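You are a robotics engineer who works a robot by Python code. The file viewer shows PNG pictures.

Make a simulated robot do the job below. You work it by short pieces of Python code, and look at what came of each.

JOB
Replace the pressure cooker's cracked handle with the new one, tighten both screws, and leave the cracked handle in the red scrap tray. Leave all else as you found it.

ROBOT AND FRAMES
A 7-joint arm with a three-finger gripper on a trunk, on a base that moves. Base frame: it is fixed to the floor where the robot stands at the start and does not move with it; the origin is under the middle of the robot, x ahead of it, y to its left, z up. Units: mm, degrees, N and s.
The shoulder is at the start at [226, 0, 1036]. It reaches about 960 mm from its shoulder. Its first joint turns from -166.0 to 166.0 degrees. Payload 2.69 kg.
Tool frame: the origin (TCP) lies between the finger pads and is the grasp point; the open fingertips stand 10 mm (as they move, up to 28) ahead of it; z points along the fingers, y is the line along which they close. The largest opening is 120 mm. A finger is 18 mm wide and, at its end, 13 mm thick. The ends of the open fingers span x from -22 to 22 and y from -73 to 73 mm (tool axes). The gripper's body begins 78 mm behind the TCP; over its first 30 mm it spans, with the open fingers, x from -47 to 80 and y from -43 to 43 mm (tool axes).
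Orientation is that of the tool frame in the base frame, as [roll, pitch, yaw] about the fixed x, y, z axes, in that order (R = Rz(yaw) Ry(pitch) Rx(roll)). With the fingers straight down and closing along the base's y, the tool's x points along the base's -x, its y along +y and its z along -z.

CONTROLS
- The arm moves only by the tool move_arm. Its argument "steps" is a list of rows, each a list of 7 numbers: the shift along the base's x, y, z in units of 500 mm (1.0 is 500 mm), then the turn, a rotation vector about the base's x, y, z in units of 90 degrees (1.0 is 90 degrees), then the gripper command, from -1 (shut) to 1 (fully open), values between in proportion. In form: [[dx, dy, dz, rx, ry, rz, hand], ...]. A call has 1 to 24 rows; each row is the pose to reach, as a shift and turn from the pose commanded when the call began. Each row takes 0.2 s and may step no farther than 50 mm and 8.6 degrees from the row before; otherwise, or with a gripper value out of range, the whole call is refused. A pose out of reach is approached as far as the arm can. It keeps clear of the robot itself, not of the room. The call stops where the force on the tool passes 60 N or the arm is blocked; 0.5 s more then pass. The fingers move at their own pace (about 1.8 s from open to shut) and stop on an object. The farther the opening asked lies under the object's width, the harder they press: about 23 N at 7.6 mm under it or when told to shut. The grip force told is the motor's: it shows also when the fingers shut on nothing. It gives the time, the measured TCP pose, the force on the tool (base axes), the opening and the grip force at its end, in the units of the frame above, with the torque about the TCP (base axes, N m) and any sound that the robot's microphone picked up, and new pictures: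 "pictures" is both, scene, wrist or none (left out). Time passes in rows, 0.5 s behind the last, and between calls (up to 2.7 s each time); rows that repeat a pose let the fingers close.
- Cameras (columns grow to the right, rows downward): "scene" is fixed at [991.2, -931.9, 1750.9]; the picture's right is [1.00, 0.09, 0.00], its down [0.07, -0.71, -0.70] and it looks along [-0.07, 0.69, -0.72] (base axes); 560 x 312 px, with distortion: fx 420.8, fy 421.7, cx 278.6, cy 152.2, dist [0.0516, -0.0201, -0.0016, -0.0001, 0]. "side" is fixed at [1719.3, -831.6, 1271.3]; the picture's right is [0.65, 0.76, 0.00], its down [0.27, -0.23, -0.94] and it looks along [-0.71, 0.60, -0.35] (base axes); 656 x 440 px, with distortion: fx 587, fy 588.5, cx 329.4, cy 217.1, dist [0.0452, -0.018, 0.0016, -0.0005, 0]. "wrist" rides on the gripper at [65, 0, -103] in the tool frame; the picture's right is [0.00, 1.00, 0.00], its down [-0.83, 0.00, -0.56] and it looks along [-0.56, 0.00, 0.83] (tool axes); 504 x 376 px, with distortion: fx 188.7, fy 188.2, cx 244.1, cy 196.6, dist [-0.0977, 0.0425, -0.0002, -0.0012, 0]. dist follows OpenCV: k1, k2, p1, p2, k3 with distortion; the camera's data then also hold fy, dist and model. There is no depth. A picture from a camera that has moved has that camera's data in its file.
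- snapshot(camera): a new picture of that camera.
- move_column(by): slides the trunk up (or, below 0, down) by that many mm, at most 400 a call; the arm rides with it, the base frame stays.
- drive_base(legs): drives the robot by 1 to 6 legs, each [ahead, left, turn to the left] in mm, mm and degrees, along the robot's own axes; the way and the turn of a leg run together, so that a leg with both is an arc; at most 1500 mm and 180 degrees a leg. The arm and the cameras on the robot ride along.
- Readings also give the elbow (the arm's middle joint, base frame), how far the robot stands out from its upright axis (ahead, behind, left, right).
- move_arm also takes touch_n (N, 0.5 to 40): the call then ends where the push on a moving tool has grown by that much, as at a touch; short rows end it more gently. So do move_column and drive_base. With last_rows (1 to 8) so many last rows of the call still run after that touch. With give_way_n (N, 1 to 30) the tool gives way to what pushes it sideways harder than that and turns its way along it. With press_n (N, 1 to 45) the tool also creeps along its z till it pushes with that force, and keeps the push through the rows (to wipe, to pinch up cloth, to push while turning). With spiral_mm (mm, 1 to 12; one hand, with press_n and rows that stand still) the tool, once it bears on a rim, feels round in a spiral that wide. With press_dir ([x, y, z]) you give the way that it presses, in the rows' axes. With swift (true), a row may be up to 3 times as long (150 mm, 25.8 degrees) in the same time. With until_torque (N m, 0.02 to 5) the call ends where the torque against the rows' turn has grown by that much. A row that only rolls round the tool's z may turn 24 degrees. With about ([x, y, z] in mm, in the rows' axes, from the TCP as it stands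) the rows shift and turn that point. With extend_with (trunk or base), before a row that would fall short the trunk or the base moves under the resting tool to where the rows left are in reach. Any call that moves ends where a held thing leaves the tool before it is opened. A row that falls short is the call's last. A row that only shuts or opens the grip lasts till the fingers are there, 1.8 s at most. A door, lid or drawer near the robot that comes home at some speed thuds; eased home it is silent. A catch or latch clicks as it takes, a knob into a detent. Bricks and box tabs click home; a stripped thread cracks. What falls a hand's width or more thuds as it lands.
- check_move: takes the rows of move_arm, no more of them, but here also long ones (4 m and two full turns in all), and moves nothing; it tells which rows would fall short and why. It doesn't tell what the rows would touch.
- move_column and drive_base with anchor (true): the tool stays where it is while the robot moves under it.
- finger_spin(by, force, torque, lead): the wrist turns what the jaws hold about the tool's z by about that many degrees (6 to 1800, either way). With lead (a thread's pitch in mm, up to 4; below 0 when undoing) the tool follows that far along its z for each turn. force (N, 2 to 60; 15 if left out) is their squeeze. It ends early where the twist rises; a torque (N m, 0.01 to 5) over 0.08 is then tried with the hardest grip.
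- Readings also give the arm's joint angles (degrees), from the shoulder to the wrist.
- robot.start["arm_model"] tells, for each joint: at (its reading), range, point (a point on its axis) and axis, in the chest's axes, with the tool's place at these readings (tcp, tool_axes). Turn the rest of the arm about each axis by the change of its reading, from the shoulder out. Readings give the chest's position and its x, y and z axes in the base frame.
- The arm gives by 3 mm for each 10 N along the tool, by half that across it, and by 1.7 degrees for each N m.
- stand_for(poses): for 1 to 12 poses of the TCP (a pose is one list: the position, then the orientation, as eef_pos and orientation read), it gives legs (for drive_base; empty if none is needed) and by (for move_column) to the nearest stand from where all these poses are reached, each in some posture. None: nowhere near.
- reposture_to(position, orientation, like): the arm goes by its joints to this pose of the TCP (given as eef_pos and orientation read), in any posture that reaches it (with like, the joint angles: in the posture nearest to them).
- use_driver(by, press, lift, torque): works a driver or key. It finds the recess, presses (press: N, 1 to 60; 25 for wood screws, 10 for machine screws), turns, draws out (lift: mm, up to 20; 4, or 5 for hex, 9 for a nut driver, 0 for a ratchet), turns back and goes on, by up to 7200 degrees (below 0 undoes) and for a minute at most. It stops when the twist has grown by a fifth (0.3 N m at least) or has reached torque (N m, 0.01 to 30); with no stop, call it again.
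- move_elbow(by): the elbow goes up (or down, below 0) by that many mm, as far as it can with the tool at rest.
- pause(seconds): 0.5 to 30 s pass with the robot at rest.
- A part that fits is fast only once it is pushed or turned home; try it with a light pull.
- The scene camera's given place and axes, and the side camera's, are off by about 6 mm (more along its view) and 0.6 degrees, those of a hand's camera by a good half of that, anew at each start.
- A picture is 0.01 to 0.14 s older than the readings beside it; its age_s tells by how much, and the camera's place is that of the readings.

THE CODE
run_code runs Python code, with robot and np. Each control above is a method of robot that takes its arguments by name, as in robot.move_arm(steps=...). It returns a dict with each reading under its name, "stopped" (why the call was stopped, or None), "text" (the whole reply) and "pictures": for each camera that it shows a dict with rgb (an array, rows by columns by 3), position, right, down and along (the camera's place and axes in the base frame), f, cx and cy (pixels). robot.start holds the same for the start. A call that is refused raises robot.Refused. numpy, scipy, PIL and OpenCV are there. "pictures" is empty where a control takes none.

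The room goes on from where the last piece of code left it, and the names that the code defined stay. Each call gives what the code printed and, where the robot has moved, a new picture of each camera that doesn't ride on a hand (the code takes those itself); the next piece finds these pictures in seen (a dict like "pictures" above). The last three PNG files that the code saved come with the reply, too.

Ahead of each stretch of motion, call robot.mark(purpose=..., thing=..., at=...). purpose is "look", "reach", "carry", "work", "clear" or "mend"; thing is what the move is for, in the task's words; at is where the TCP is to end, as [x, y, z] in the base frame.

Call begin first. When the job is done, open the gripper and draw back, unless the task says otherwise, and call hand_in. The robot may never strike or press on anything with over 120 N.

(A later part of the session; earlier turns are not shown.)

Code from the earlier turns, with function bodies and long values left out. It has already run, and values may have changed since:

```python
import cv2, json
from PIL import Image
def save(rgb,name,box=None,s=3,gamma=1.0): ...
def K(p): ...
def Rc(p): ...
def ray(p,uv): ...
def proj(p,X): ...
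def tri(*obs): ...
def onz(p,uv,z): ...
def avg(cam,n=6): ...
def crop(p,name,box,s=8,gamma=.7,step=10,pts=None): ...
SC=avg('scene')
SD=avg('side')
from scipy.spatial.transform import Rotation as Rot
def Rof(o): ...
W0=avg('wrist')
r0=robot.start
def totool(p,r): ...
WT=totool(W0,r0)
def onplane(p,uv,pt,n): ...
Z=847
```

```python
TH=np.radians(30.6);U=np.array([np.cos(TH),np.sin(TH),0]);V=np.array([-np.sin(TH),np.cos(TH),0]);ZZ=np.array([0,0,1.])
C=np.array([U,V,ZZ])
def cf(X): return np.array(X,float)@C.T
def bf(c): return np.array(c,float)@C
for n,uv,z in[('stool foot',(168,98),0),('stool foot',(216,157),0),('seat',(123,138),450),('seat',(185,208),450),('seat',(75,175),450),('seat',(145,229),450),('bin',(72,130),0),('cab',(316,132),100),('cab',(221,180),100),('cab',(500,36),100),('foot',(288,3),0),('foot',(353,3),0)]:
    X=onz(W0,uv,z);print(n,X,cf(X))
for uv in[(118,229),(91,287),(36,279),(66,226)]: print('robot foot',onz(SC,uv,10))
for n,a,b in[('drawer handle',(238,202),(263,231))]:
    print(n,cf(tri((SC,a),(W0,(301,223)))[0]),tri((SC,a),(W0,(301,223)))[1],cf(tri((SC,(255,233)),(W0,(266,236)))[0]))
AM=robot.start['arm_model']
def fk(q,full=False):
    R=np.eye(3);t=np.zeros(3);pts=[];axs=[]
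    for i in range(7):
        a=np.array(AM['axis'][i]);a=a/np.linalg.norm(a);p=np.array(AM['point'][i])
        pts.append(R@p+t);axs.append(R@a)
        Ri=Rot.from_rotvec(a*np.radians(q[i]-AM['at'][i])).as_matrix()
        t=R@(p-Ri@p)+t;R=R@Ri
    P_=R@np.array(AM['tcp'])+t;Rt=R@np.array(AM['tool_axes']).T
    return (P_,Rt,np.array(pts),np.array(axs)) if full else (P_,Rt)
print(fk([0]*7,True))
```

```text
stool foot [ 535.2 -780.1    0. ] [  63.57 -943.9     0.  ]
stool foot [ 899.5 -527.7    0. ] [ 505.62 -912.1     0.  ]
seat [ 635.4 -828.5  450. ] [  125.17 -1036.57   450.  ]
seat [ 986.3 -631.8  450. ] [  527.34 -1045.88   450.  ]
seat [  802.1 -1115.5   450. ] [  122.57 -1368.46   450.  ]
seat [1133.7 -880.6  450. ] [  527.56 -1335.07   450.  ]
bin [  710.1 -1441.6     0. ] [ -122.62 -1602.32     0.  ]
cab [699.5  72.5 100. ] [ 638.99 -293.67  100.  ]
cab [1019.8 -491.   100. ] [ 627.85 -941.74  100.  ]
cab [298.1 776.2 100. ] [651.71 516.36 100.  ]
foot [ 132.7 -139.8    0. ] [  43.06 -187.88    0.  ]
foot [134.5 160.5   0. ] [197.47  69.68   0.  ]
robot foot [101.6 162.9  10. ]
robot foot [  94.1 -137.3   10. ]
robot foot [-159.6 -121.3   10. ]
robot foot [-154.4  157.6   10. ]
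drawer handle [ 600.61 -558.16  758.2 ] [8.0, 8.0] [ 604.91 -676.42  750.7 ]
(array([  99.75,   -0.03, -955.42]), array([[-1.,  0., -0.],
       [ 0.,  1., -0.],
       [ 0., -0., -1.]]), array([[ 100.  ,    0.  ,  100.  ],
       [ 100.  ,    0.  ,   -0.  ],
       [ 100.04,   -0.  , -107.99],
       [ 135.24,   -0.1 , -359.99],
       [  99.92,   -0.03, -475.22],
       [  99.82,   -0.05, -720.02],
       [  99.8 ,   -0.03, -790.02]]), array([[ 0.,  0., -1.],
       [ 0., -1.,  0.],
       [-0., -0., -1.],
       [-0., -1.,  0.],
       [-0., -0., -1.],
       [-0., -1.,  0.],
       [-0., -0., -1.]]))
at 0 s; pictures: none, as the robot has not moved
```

```python
from scipy.optimize import least_squares
RNG=np.array(AM['range'])
def chest(stand):
    u,v,h=stand;h=np.radians(h);Rz=Rot.from_rotvec([0,0,h]).as_matrix()
    return bf([u,v,0])+Rz@np.array([129.7,0,1035.5]),Rz
def ik(P_,R_,ch,q0,wm=0.02,wq=0.003):
    cp,cR=ch;Pc=cR.T@(P_-cp);Rc_=cR.T@R_
    mid=RNG.mean(1);half=(RNG[:,1]-RNG[:,0])/2
    def f(q):
        p,r=fk(q);m=half-np.abs(q-mid)
        return np.r_[(p-Pc),300*Rot.from_matrix(r@Rc_.T).as_rotvec(),wm*np.maximum(0,25-m),wq*(q-q0)]
    s=least_squares(f,np.clip(q0,RNG[:,0]+.1,RNG[:,1]-.1),bounds=(RNG[:,0],RNG[:,1]),max_nfev=60)
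    return s.x,np.linalg.norm(s.fun[:6]),(half-np.abs(s.x-mid)).min()
def Rzx(z,x):
    z=np.array(z,float);z/=np.linalg.norm(z);x=np.array(x,float);x=x-z*(x@z);x/=np.linalg.norm(x)
    return np.array([x,np.cross(z,x),z]).T
def dirc(a): a=np.radians(a);return np.cos(a)*U+np.sin(a)*V   # a: angle in the counter frame
def down(a): return Rzx([0,0,-1],dirc(a))   # camera side at angle a
q0=np.array(AM['at'])
for stand in[(240,-570,15),(200,-570,30),(150,-570,20)]:
    ch=chest(stand);print(stand,cf(ch[0]+ch[1]@[100,0,0]))
    for n,p,R in[('drv cam+v',(745,-790,875),down(90)),('drv cam-v',(745,-790,875),down(-90)),
        ('screw',(882,-594,1135),down(180)),('screw cam-v',(882,-594,1135),down(-90)),('screw cam+v',(882,-594,1135),down(90)),('pinch',(882,-594,995),down(-90)),('new',(800,-1110,880),down(-113)),('red',(1035,-863,890),down(-90)),
        ('piv top',(900,-900,1003),Rzx(dirc(-10),ZZ)),('piv bot',(900,-900,1003),Rzx(dirc(-10),-ZZ)),('piv top2',(790,-930,1003),Rzx(dirc(-10),ZZ))]:
        q,e,m=ik(bf(p),R,ch,q0);print('  ',n,q.round(0),round(e,1),round(m,1))
```

```text
(240, -570, 15) [ 461.24 -631.77 1035.5 ]
   drv cam+v [ -56.   98.   79.  136. -104.  -91.   -7.] 0.0 10.7
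   drv cam-v [ -61.  124.   89.  135. -118.  -66. -172.] 17.7 0.0
   screw [ -77.  118.   62.   95. -123. -112.  -47.] 0.0 2.9
   screw cam-v [ -77.  118.   62.   95. -123. -111. -137.] 0.0 3.5
   screw cam+v [ -76.  117.   62.   95. -122. -113.   42.] 0.0 2.4
   pinch [ -80.  108.   72.  111. -113. -100. -141.] 0.0 15.2
   new [  -1.   89.   77.   82.  -87. -103. -163.] 0.0 9.2
   red [ -30.   99.   88.   72.  -98.  -94. -148.] 0.0 20.5
   piv top [ -35.  107.  103.  141.   -8. -108.   67.] 0.0 6.4
   piv bot [ -36.  102.  101.  141.   -5. -108. -107.] 0.0 6.4
   piv top2 [ -18.  124.  107.  147.  -32. -115.   47.] 26.2 0.0
(200, -570, 30) [ 429.69 -572.41 1035.5 ]
   drv cam+v [ -30.   99.   82.  126. -102.  -91.   -7.] 0.0 21.1
   drv cam-v [ -32.  124.   96.  124. -120.  -67. -172.] 20.6 0.0
   screw [ -50.  118.   65.   89. -120. -112.  -52.] 0.0 2.9
   screw cam-v [ -51.  119.   66.   89. -121. -112. -141.] 0.0 3.4
   screw cam+v [ -50.  118.   65.   89. -120. -113.   38.] 0.0 2.4
   pinch [ -54.  108.   74.  105. -112. -100. -146.] 0.0 15.2
   new [  24.  101.   94.   60. -101.  -92. -152.] 0.0 19.7
   red [  -1.   99.   91.   52.  -98.  -95. -142.] 0.0 20.3
   piv top [ 109.   48.  -72.  129.   41.  -38. -164.] 0.0 8.3
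   piv bot [ -13.  102.  102.  129.   -7. -104. -107.] 0.0 10.6
   piv top2 [ -45.  -66.   94.  135.   59.  -20. -165.] 0.0 0.0
(150, -570, 20) [ 375.78 -612.25 1035.5 ]
   drv cam+v [ -46.   99.   83.  121. -101.  -91.    4.] 0.0 23.9
   drv cam-v [ -47.  113.   91.  121. -110.  -77. -172.] 0.0 0.0
   screw [ -58.  119.   71.   77. -116. -113.  -40.] 0.0 2.4
   screw cam-v [ -58.  119.   72.   77. -116. -112. -130.] 0.0 2.8
   screw cam+v [ -57.  118.   71.   77. -115. -113.   50.] 0.0 2.0
   pinch [ -63.  108.   78.   94. -109. -100. -136.] 0.0 14.8
   new [   9.   96.   87.   60.  -94.  -96. -147.] 0.0 19.4
   red [  -6.   96.   84.   32.  -88.  -98. -127.] 0.0 17.0
   piv top [-31. 107. 105. 127.  -7. -93.  68.] 0.0 17.0
   piv bot [ -32.  101.  101.  127.   -3.  -94. -105.] 0.0 19.9
   piv top2 [ -18.  111.  105.  136.  -16. -113.   62.] 0.0 2.4
at 0 s; pictures: none, as the robot has not moved
```

```python
from scipy.optimize import minimize
def maxh(d,q0):
    def con(q):
        p,r=fk(q);return np.r_[(np.hypot(p[0]-100,p[1])-d)/100,r[0,2],r[1,2]]
    s=minimize(lambda x:-fk(np.degrees(x))[0][2]/100,np.radians(q0),method='SLSQP',bounds=np.radians(RNG),constraints={'type':'eq','fun':lambda x:con(np.degrees(x))})
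    q=np.degrees(s.x);return q.round(0),round(fk(q)[0][2]+1035.5),s.success
for d in(300,350,400,450,500,550,600): print(d,maxh(d,np.array([-50,118,65,89,-120,-112,-52.])))
print(robot.stand_for(poses=[list(bf((882,-594,1135)))+[180,0,120],list(bf((800,-1110,880)))+[180,0,100],list(bf((1035,-863,890)))+[180,0,120],list(bf((745,-790,875)))+[180,0,-60]]))
```

```text
300 (array([ -56.,  124.,   46.,  104., -139., -115.,  -52.]), 1198, True)
350 (array([ -53.,  124.,   53.,   98., -133., -115.,  -52.]), 1193, True)
400 (array([ -51.,  124.,   59.,   90., -128., -115.,  -52.]), 1188, True)
450 (array([ -50.,  124.,   65.,   82., -124., -115.,  -52.]), 1183, True)
500 (array([ -51.,  124.,   72.,   71., -119., -115.,  -52.]), 1178, True)
550 (array([ -57.,  124.,   80.,   58., -116., -115.,  -52.]), 1173, True)
600 (array([ -73.,  124.,   91.,   39., -114., -115.,  -52.]), 1166, True)
{'stopped': None, 'text': 'legs: [[525.0, -375.0, 0.0]]\nby: 0.0', 'legs': [[525.0, -375.0, 0.0]], 'by': 0.0, 'pictures': {}}
at 0 s; pictures: scene, side
```

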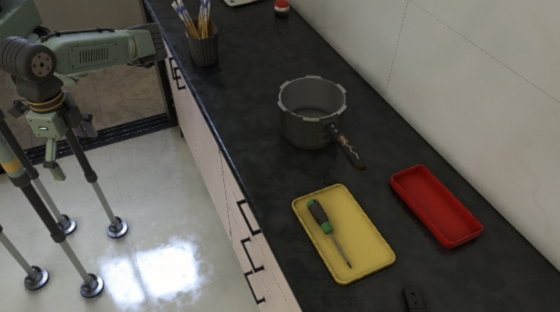

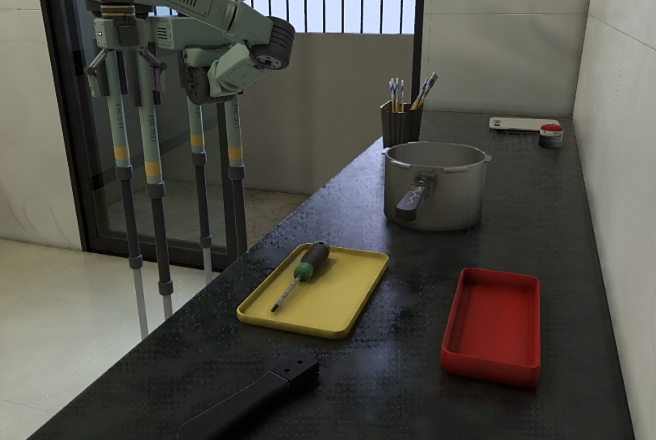

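```python
robot.mark(purpose='reach',thing='screwdriver',at=[float(x) for x in bf((614,-996,1084)).round(0)])
r=robot.drive_base(legs=[[384,-469,20]])
print(r['text'])
print(cf(r['eef_pos']),cf([*r['robot x, y, heading'][:2],0]))
W1=avg('wrist');r1=r
save(W1['rgb'],'a.png',s=3,gamma=.7)
```

```text
t: 4.3
eef_pos: [1036.4, -532.4, 1085.2]
orientation: [180.0, 0.0, -159.3]
ft_force: [-0.3, -0.4, 0.3]
wrist_torque: [0.0, -0.03, 0.01]
grip_width: 119.9
grip_force: 0.0
joint angles: [-1.3, 107.9, 61.2, 100.3, -114.8, -113.3, -108.9]
elbow: [993.9, -207.9, 1165.1]
trunk travel left (down, up): [-613.0, 0.0]
robot x, y, heading: [457.3, -386.9, 20.4]
stands out: [633.0, 306.0, 306.0, 422.0]
chest position: [576.7, -339.6, 1036.9]
chest axes: [[0.9367, 0.3502, 0.0001], [-0.3502, 0.9367, -0.0002], [-0.0001, 0.0002, 1.0]]
[ 621.06 -985.83 1085.2 ] [ 196.67 -565.81    0.  ]
at 4 s; pictures: scene, side, a.png
```

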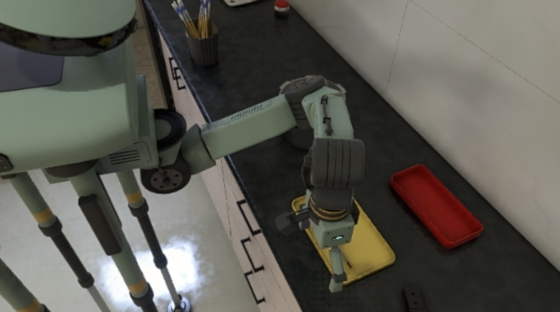

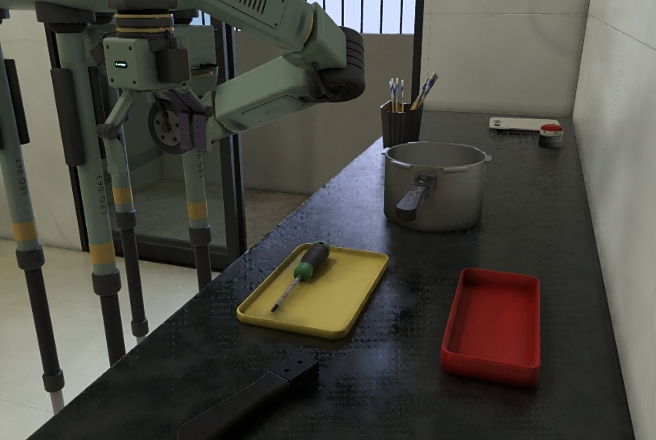

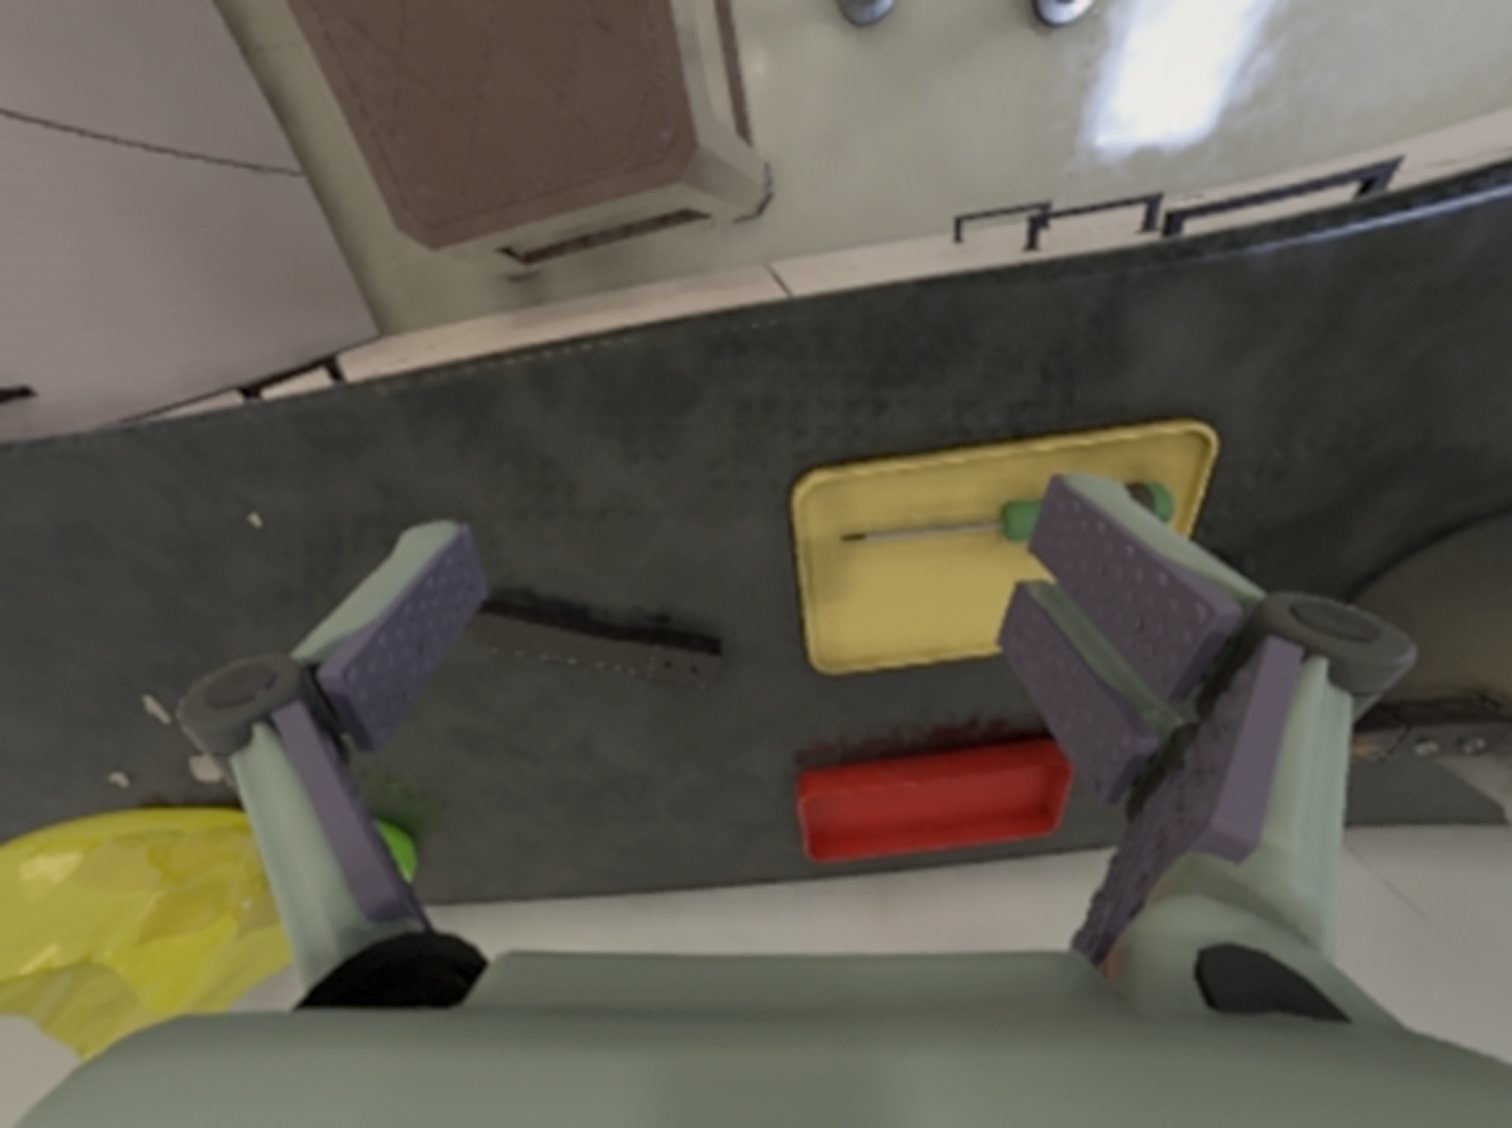

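```python
crop(W1,'a.png',(260,130,420,230),s=9,gamma=.8)
crop(W1,'b.png',(150,185,260,245),s=12,gamma=.55)
crop(W1,'c.png',(440,215,504,275),s=16,gamma=.6)
```

```text
at 4 s; pictures: a.png, b.png, c.png
```

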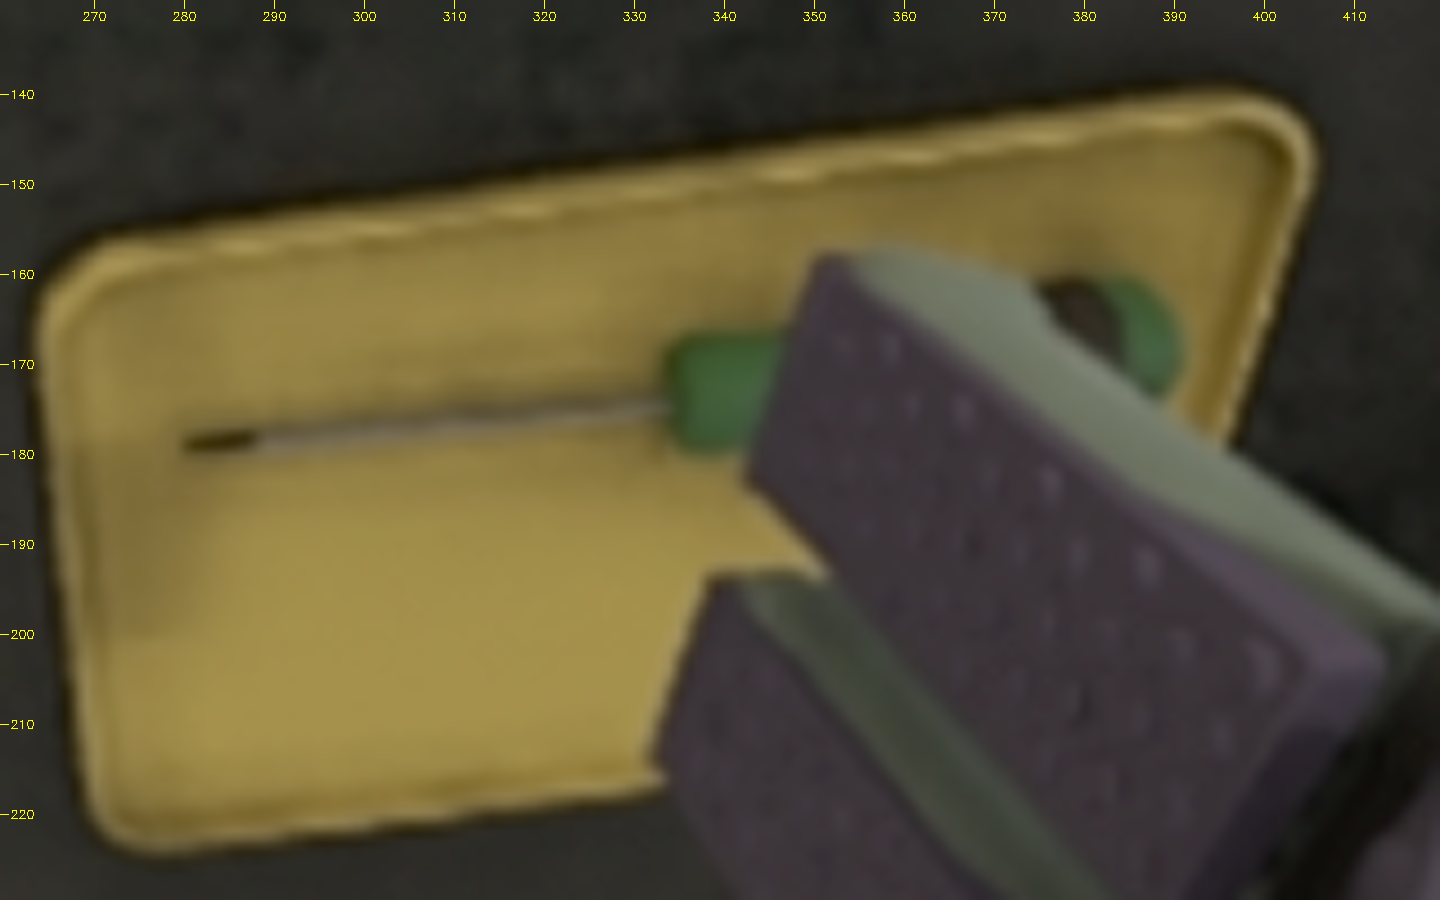

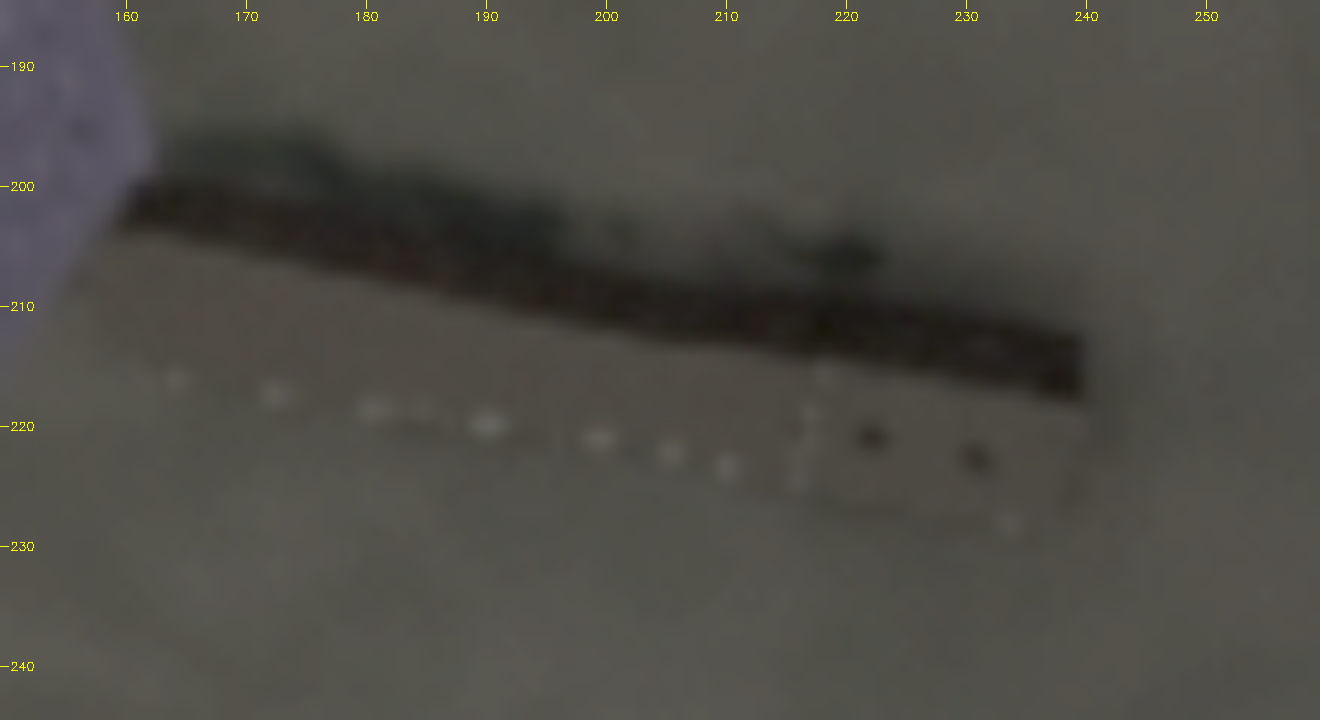

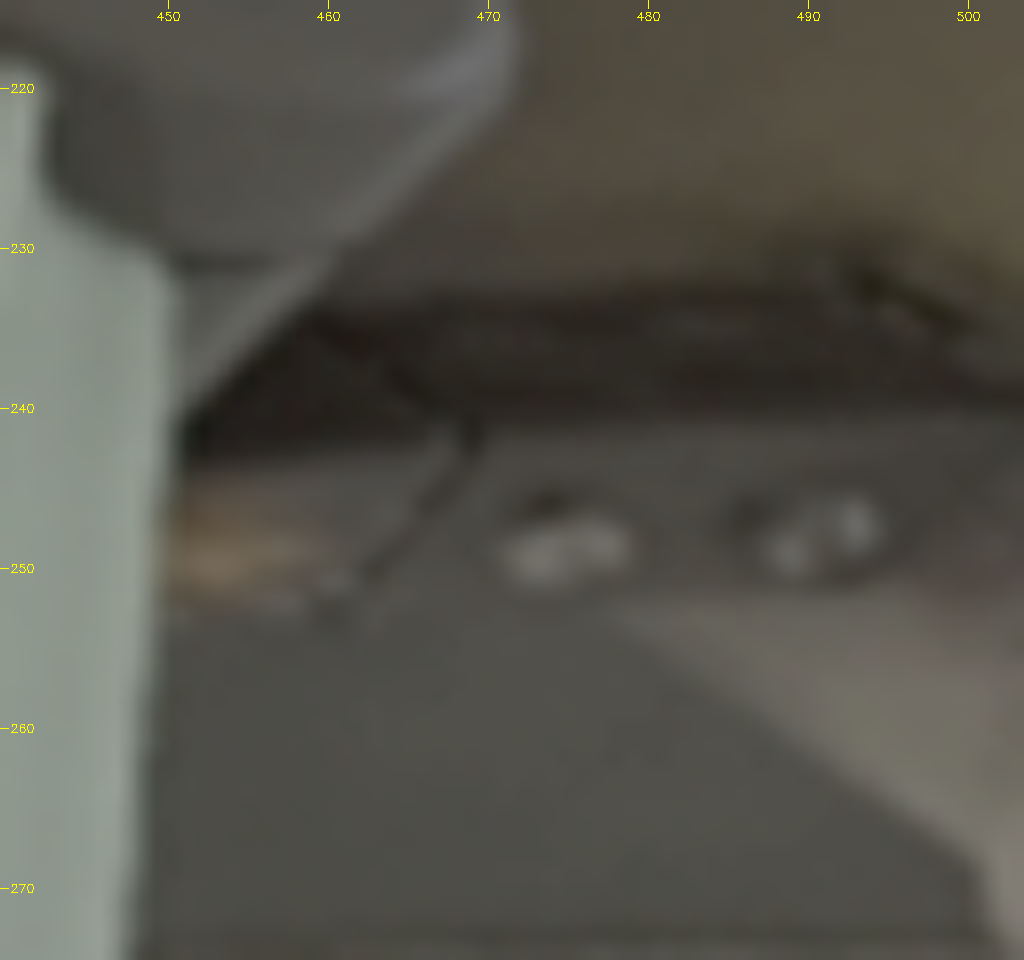

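```python
SC['kind']='scene';SD['kind']='side'
def wshot(r,n=5):
    p=avg('wrist',n);p['kind']='wrist';p['tcp']=np.array(r['eef_pos']);p['Rt']=Rof(r['orientation']);return p
def fshot(cam,n=5):
    p=avg(cam,n);p['kind']=cam;return p
for p,rr in((W0,r0),(W1,r1)): p['kind']='wrist';p['tcp']=np.array(rr['eef_pos']);p['Rt']=Rof(rr['orientation'])
CAL={'scene':np.zeros(6),'side':np.zeros(6),'wrist':np.zeros(6)}
def cor(p,cal=None):
    c=(cal or CAL)[p['kind']];q=dict(p);R=Rc(p)
    q['position']=np.array(p['position'])+R.T@c[:3]
    R2=Rot.from_rotvec(np.radians(c[3:])).as_matrix()@R
    q['right'],q['down'],q['along']=R2;return q
OBS=[]  # (point name, picture, uv, sigma)
def ob(n,p,uv,s=.5): OBS.append((n,p,np.array(uv,float),s))
for n,a,b,w in[('s1',(332.2,125.5),(423,177.5),(491,248)),('s2',(335.4,130.2),(421,180.8),(475,248.7)),('dtip',(350.3,267.3),(272,311),(280,179)),('ddark',(347.3,262),(276.8,304),(288,178.3)),('h1',(412.6,293.4),(299.3,361.8),(230.8,222.6)),('h2',(415.2,302.7),(286.4,370),(222.2,221))]:
    ob(n,SC,a);ob(n,SD,b);ob(n,W1,w,1. if n[0]=='s' else .5)
for n,a,b in[('crack',(357.8,158.3),(407,203.7)),('dhole',(314.2,200.7),(320.7,242.7)),('lugL',(319,119),(410,164.7)),('lugR',(337.5,113.5),(443,168.3))]:
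    ob(n,SC,a,.7);ob(n,SD,b,.7)
PTS={}
def ba(verbose=True,extra=None):
    names=sorted({o[0] for o in OBS});ks=['scene','side','wrist']
    for n in names:
        if n not in PTS: PTS[n]=tri(*[(cor(o[1]),o[2]) for o in OBS if o[0]==n])[0]
    x0=np.r_[np.concatenate([CAL[k] for k in ks]),np.concatenate([PTS[n] for n in names])]
    sg=np.r_[[4,4,7,.4,.4,.4]*2,[2.5,2.5,4,.3,.3,.3]]
    def un(x): return {k:x[6*i:6*i+6] for i,k in enumerate(ks)},{n:x[18+3*i:21+3*i] for i,n in enumerate(names)}
    def f(x):
        cal,pts=un(x);cc={};res=[x[:18]/sg]
        for n,p,uv,s in OBS:
            if id(p) not in cc: cc[id(p)]=cor(p,cal)
            X=pts[n]
            if n.startswith('T_'): X=p['tcp']+p['Rt']@X
            res.append((proj(cc[id(p)],X)[0]-uv)/s)
        if extra: res.append(extra(cal,pts))
        return np.concatenate(res)
    s=least_squares(f,x0,loss='soft_l1',f_scale=2);cal,pts=un(s.x);CAL.update(cal);PTS.update(pts)
    if verbose:
        print({k:v.round(2) for k,v in CAL.items()})
        rs=s.fun[18:18+2*len(OBS)].reshape(-1,2)
        for n in names: print(n,(PTS[n] if n.startswith('T_') else cf(PTS[n])).round(1),[round(float(np.linalg.norm(rs[i])*o[3]),1) for i,o in enumerate(OBS) if o[0]==n])
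ba()
# ---- motion helper
LAST={'r':r1,'g':1.0}
def pose(r=None):
    r=r or LAST['r'];return np.array(r['eef_pos'],float),Rof(r['orientation'])
def gcmd(w): return w/60.-1
def rows_for(way,step=42,ang=7.5,start=None,g0=None,ease=True,rnd=0):
    p0,R0=start or pose();g0=LAST['g'] if g0 is None else g0
    W=[(p0,R0,g0)]
    for p,R,g in way: W.append((np.array(p,float),W[-1][1] if R is None else R,W[-1][2] if g is None else g))
    D=[]
    for (pa,Ra,ga),(pb,Rb,gb) in zip(W[:-1],W[1:]):
        rv=Rot.from_matrix(Rb@Ra.T).as_rotvec();L=max(np.linalg.norm(pb-pa)/step,np.degrees(np.linalg.norm(rv))/ang,1e-3)
        n=max(1,int(L*20))
        for i in range(1,n+1):
            t=i/n;D.append((L/n,pa+(pb-pa)*t,Rot.from_rotvec(rv*t).as_matrix()@Ra,ga+(gb-ga)*t))
    S=np.r_[0,np.cumsum([d[0] for d in D])];L=S[-1]
    PP=np.array([p0]+[d[1] for d in D]);RV=np.array([np.zeros(3)]+[Rot.from_matrix(d[2]@R0.T).as_rotvec() for d in D]);G=np.array([g0]+[d[3] for d in D])
    n=int(np.ceil(L+(1.0 if ease and L>1 else 0)));w=np.ones(max(n,1))
    if ease and n>=3: w[0]=.55;w[-1]=.45
    s=np.cumsum(w)/w.sum()*L
    Pn=np.array([np.interp(s,S,PP[:,k]) for k in range(3)]).T
    if rnd and len(s)>2:
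        Q=np.vstack([p0,Pn]);Pn[:-1]=.25*Q[:-2]+.5*Q[1:-1]+.25*Q[2:]
    return [list((Pn[i]-p0)/500)+[float(np.interp(s[i],S,RV[:,k])/(np.pi/2)) for k in range(3)]+[float(np.clip(np.interp(s[i],S,G),-1,1))] for i in range(len(s))]
def rep(r):
    p,R=pose(r)
    print('t',r['t'],'stop',r['stopped'],'| cf',cf(p).round(1),'z',cf(R[:,2]).round(3),'xang',round(np.degrees(np.arctan2(*cf(R[:,0])[1::-1])),1),'| F',cf(r['ft_force']).round(1),'T',cf(r['wrist_torque']).round(2),'| w',r['grip_width'],r['grip_force'],'| q',r['joint angles'])
    known=('t:','eef_pos','orientation','ft_force','wrist_torque','grip_','joint angles','elbow','trunk travel','robot x','stands out','chest')
    for l in r['text'].split('\n'):
        if not l.startswith(known): print('   >',l)
def run(rows,**k):
    r=robot.move_arm(steps=[[float(x) for x in w] for w in rows],**k);LAST['r']=r;LAST['g']=rows[-1][6];rep(r);return r
def go(way,step=42,ang=7.5,rnd=0,**k): return run(rows_for(way,step,ang,rnd=rnd),**k)
def chk(way,**k): print(robot.check_move(steps=[[float(x) for x in w] for w in rows_for(way,**k)])['text'])
def mark(purpose,thing,at): robot.mark(purpose=purpose,thing=thing,at=[round(float(x),1) for x in at])
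tgt=bf((743,-785,950))
mark('reach','screwdriver',bf((743,-785,875)))
r=go([(tgt,down(90),gcmd(62))])
W2=wshot(r);save(W2['rgb'],'a.png',s=3,gamma=.8)
```

```text
{'scene': array([ 0.94,  0.01, -5.04,  0.02, -0.15,  0.18]), 'side': array([-1.44, -0.66,  2.23, -0.13,  0.02, -0.18]), 'wrist': array([ 0.47,  0.03,  1.86,  0.01, -0.04,  0.04])}
crack [ 883.  -722.8  965.9] [0.1, 0.1]
ddark [ 743.  -920.7  866.1] [0.4, 0.2, 0.2]
dhole [ 746.9 -747.9  891.1] [0.4, 0.3]
dtip [ 742.7 -935.7  863.4] [0.3, 0.3, 0.3]
h1 [  829.1 -1050.    873.5] [0.2, 0.2, 0.5]
h2 [  821.  -1068.7   873. ] [0.0, 0.0, 0.1]
lugL [ 854.1 -566.   985.7] [0.1, 0.1]
lugR [ 913.7 -565.7  984.1] [0.0, 0.0]
s1 [ 883.1 -590.2  971.2] [0.2, 0.0, 0.4]
s2 [ 883.1 -610.1  970.5] [0.3, 0.2, 0.3]
t 7.1 stop None | cf [ 744.4 -784.6  949. ] z [ 0.  0. -1.] xang 89.9 | F [ 0.4  0.2 -1. ] T [-0.01  0.02 -0.01] | w 61.5 0.1 | q [-45.4, 101.5, 71.5, 124.4, -110.2, -98.4, -2.4]
   > joints allow a turn about the tool's z of: [180.0, -180.0]
at 7 s; pictures: scene, side, a.png
```

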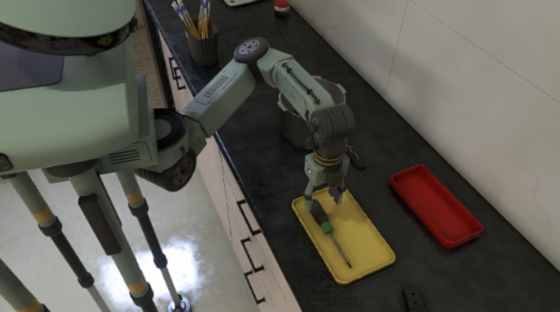

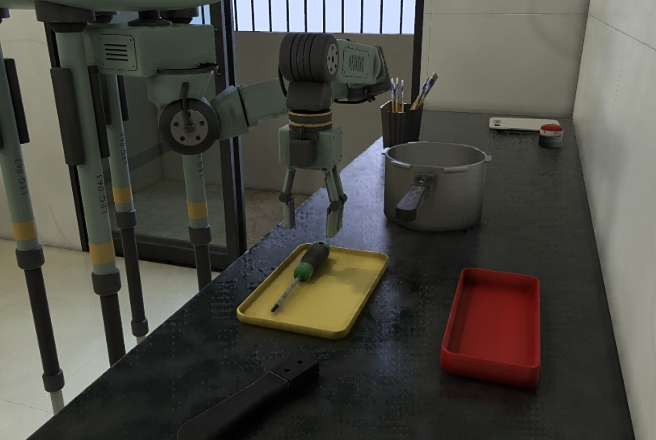

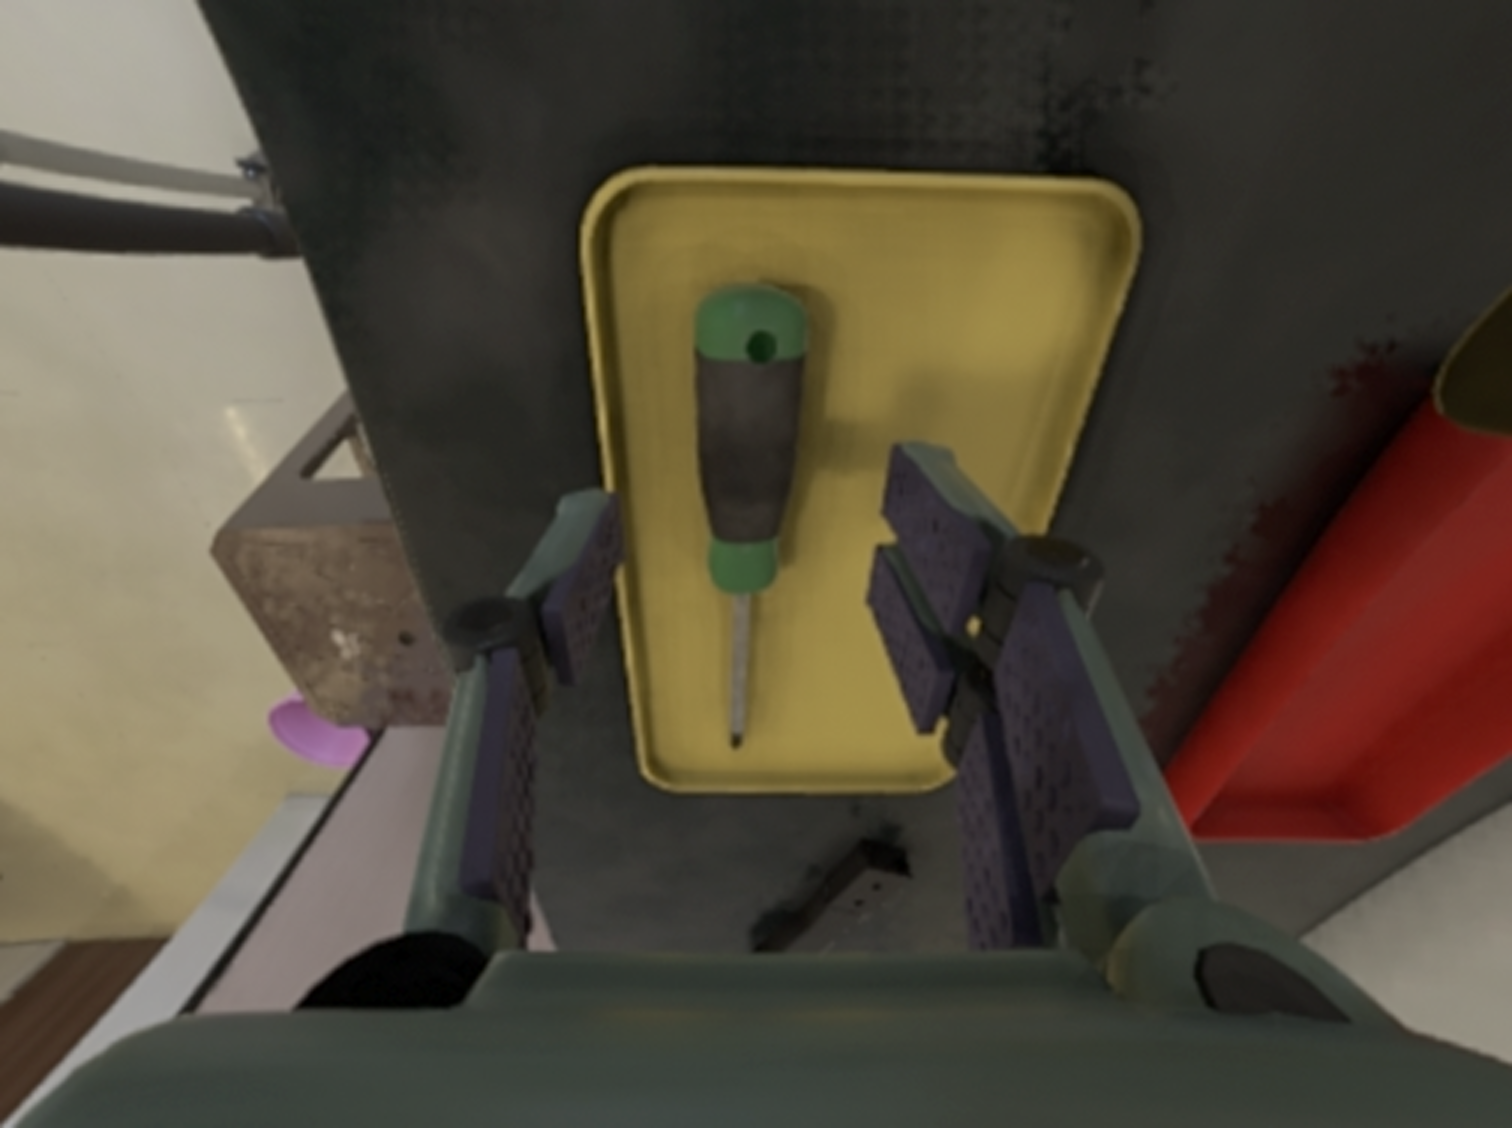

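```python
SD2=fshot('side');SC2=fshot('scene');r2=r
crop(W2,'a.png',(180,85,330,320),s=6,gamma=.7)
crop(SD2,'b.png',(270,120,360,290),s=8,gamma=.6)
crop(SC2,'c.png',(290,140,375,240),s=12,gamma=.6)
```

```text
at 7 s; pictures: a.png, b.png, c.png
```

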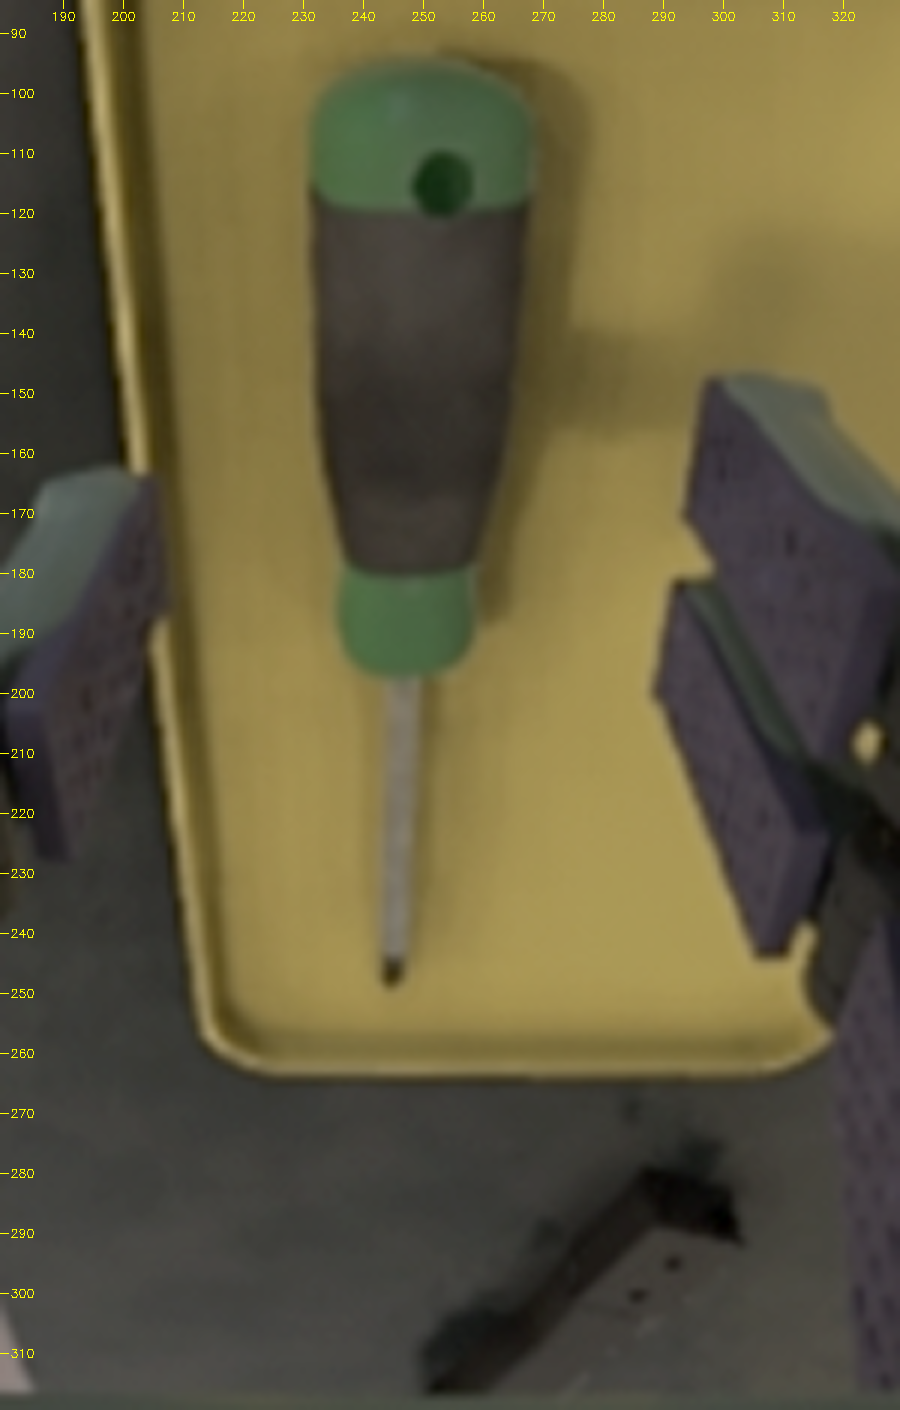

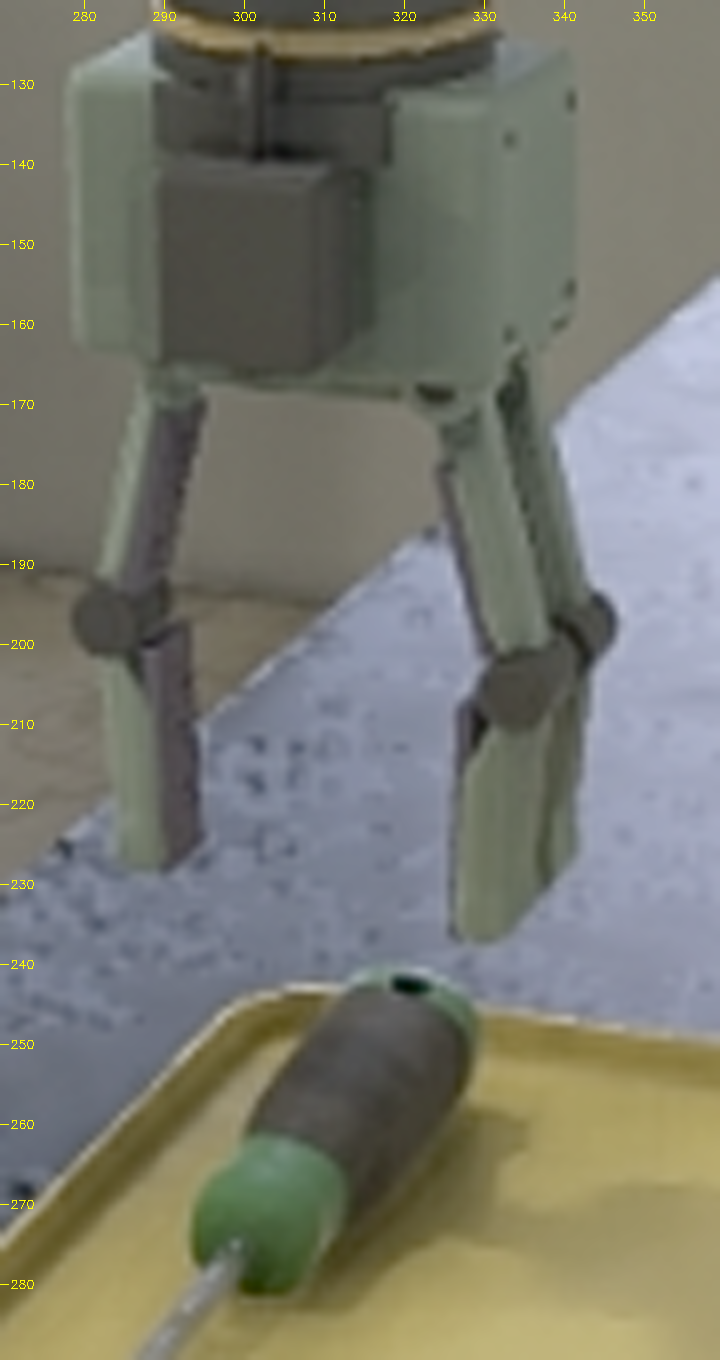

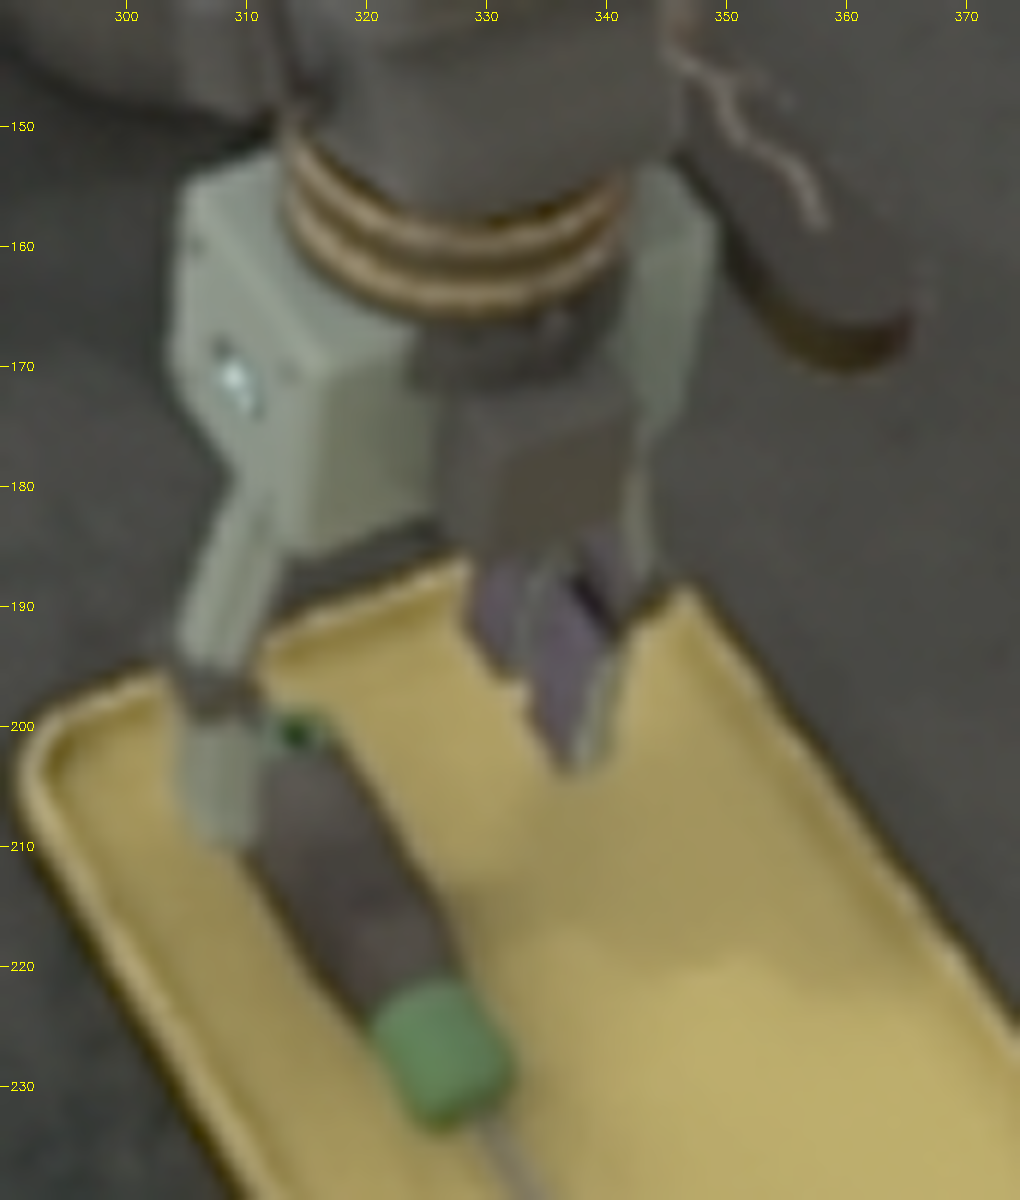

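```python
for p in(SD2,SC2): p['tcp'],p['Rt']=pose(r2)
ob('dhole',W2,(253.2,115.2));ob('dtip',W2,(244.7,249));ob('h1',W2,(291.5,295));ob('h2',W2,(285.7,300.4));ob('ddark',W2,(245,244.5),1.)
ob('T_f4',W2,(288.2,200));ob('T_f4',SD2,(325.8,236.5));ob('T_f4',SC2,(336.5,203.7),1)
ob('T_t1',W2,(205.6,164.3));ob('T_t1',SD2,(294.7,224.3))
ob('T_t2',W2,(207.6,186.5));ob('T_t2',SD2,(291,227.5))
PTS['T_f4']=np.array([-22,31,25.]);PTS['T_t1']=np.array([9,-31,25.]);PTS['T_t2']=np.array([-9,-31,25.])
ba()
w=cor(W2)
zax=lambda v: np.interp(v,[-936,-745],[PTS['dtip'][2],PTS['dhole'][2]-14.5])
for v,ul,ur in[(95,249,250),(100,233.5,265),(110,231,268.5),(120,231.3,268),(135,231.8,266.5),(150,232.5,264.5),(165,234,262),(178,237,258.5),(187,235.5,258.5),(197,244,250),(220,243.5,249)]:
    z=875
    for i in range(3):
        a,b=cf(onz(w,(ul,v),z)),cf(onz(w,(ur,v),z));z=zax(a[1])
    print(v,((a+b)/2).round(1),round(b[0]-a[0],1))
wt=totool(w,r2)
for uv,y in[((297.3,147.5),30.75),((293.5,171),30.75),((291.5,181.3),30.75),((288.2,200),30.75),((205.6,164.3),-30.75),((207.6,186.5),-30.75)]: print(onplane(wt,uv,[0,y,0],[0,1,0]))
print(wt['position'])
```

```text
{'scene': array([ 1.41,  1.32, -7.4 ,  0.06, -0.22,  0.16]), 'side': array([-4.04, -0.34, -0.21, -0.02, -0.19, -0.59]), 'wrist': array([-2.84,  0.64,  2.37,  0.02,  0.02,  0.22])}
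T_f4 [-22.9  32.6  22. ] [0.1, 0.2, 0.9]
T_t1 [  7.5 -29.9  21.3] [0.2, 0.6]
T_t2 [ -9.8 -29.8  20. ] [0.1, 0.1]
crack [ 884.7 -724.7  963.5] [0.1, 0.1]
ddark [ 743.4 -924.5  866.2] [0.4, 0.4, 0.4, 1.0]
dhole [ 748.7 -750.6  889.8] [0.3, 0.3, 0.1]
dtip [ 743.1 -939.3  863.3] [0.3, 0.1, 0.1, 0.1]
h1 [  828.9 -1053.6   873.3] [0.2, 0.2, 0.4, 0.4]
h2 [  820.9 -1072.5   873.2] [0.1, 0.0, 0.2, 0.2]
lugL [ 856.6 -566.4  982.6] [0.0, 0.0]
lugR [ 916.3 -566.1  980.7] [0.0, 0.0]
s1 [ 885.4 -590.3  968. ] [0.4, 0.1, 0.7]
s2 [ 885.4 -610.5  967.4] [0.3, 0.2, 0.0]
95 [ 745.8 -736.9  875.3] 0.8
100 [ 745.7 -740.7  875.3] 26.6
110 [ 746.3 -748.8  875.1] 32.5
120 [ 746.3 -757.3  874.5] 32.7
135 [ 746.1 -771.   873.7] 32.2
150 [ 745.8 -785.9  872.7] 31.1
165 [ 745.6 -802.2  871.7] 28.7
178 [ 745.5 -817.9  870.7] 23.0
187 [ 744.9 -829.5  870. ] 25.5
197 [ 745.1 -843.4  869.1] 6.9
220 [ 744.6 -880.2  866.9] 7.0
[22.9  30.75 14.06]
[ 6.35 30.75 14.25]
[-2.09 30.75 15.07]
[-18.57  30.75  15.65]
[  5.54 -30.75  25.83]
[-12.29 -30.75  24.11]
[  62.05   -2.54 -100.67]
at 7 s; pictures: none, as the robot has not moved
```

```python
def extra(cal,pts):
    a,b,c=pts['T_t1'],pts['T_t2'],pts['T_f4']
    return np.array([a[0]-8.7,b[0]+8.7,c[0]+21.5,a[1]+30.75,b[1]+30.75,c[1]-30.75,a[2]-c[2],b[2]-c[2]])/.5
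ba(extra=extra)
DRV0=dict(butt=bf((746,-737,875.3)),tip=PTS['dtip'].copy())
GD=bf((745,-792,888));RD=down(89.2)
mark('reach','screwdriver',GD)
r=go([(bf((745,-791,915)),RD,gcmd(47)),(GD,RD,gcmd(46))],step=22)
Wg=wshot(r);crop(Wg,'a.png',(150,80,350,320),s=4)
```

```text
{'scene': array([  1.02,   1.08, -10.16,   0.02,  -0.18,   0.15]), 'side': array([-5.15, -0.46, -1.39, -0.07, -0.21, -0.4 ]), 'wrist': array([-4.4 , -0.25,  1.77,  0.09, -0.2 ,  0.14])}
T_f4 [-21.4  31.2  20.7] [0.2, 0.8, 0.6]
T_t1 [  8.6 -30.8  20.8] [0.2, 0.7]
T_t2 [ -8.9 -30.9  20.3] [0.2, 0.5]
crack [ 884.  -724.3  964.9] [0.1, 0.1]
ddark [ 742.8 -924.3  866.5] [0.3, 0.4, 0.3, 0.7]
dhole [ 747.8 -749.6  890.3] [0.2, 0.4, 0.1]
dtip [ 742.5 -938.9  863.5] [0.3, 0.1, 0.3, 0.1]
h1 [  828.5 -1053.5   873.6] [0.2, 0.2, 0.5, 0.3]
h2 [  820.4 -1072.4   873.5] [0.1, 0.0, 0.2, 0.2]
lugL [ 855.7 -565.9  984.2] [0.0, 0.0]
lugR [ 915.4 -565.7  982.5] [0.0, 0.0]
s1 [ 884.6 -590.   969.6] [0.4, 0.1, 0.6]
s2 [ 884.5 -610.2  969. ] [0.3, 0.2, 0.1]
t 8.2 stop None | cf [ 744.2 -791.8  887.6] z [-0.01 -0.   -1.  ] xang 89.0 | F [ 0.3 -0.3  0. ] T [-0.    0.04  0.01] | w 46.0 0.0 | q [-44.6, 98.0, 78.7, 127.0, -103.5, -93.9, -2.8]
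   > joints allow a turn about the tool's z of: [170.0, -170.0]
at 8 s; pictures: scene, side, a.png
```

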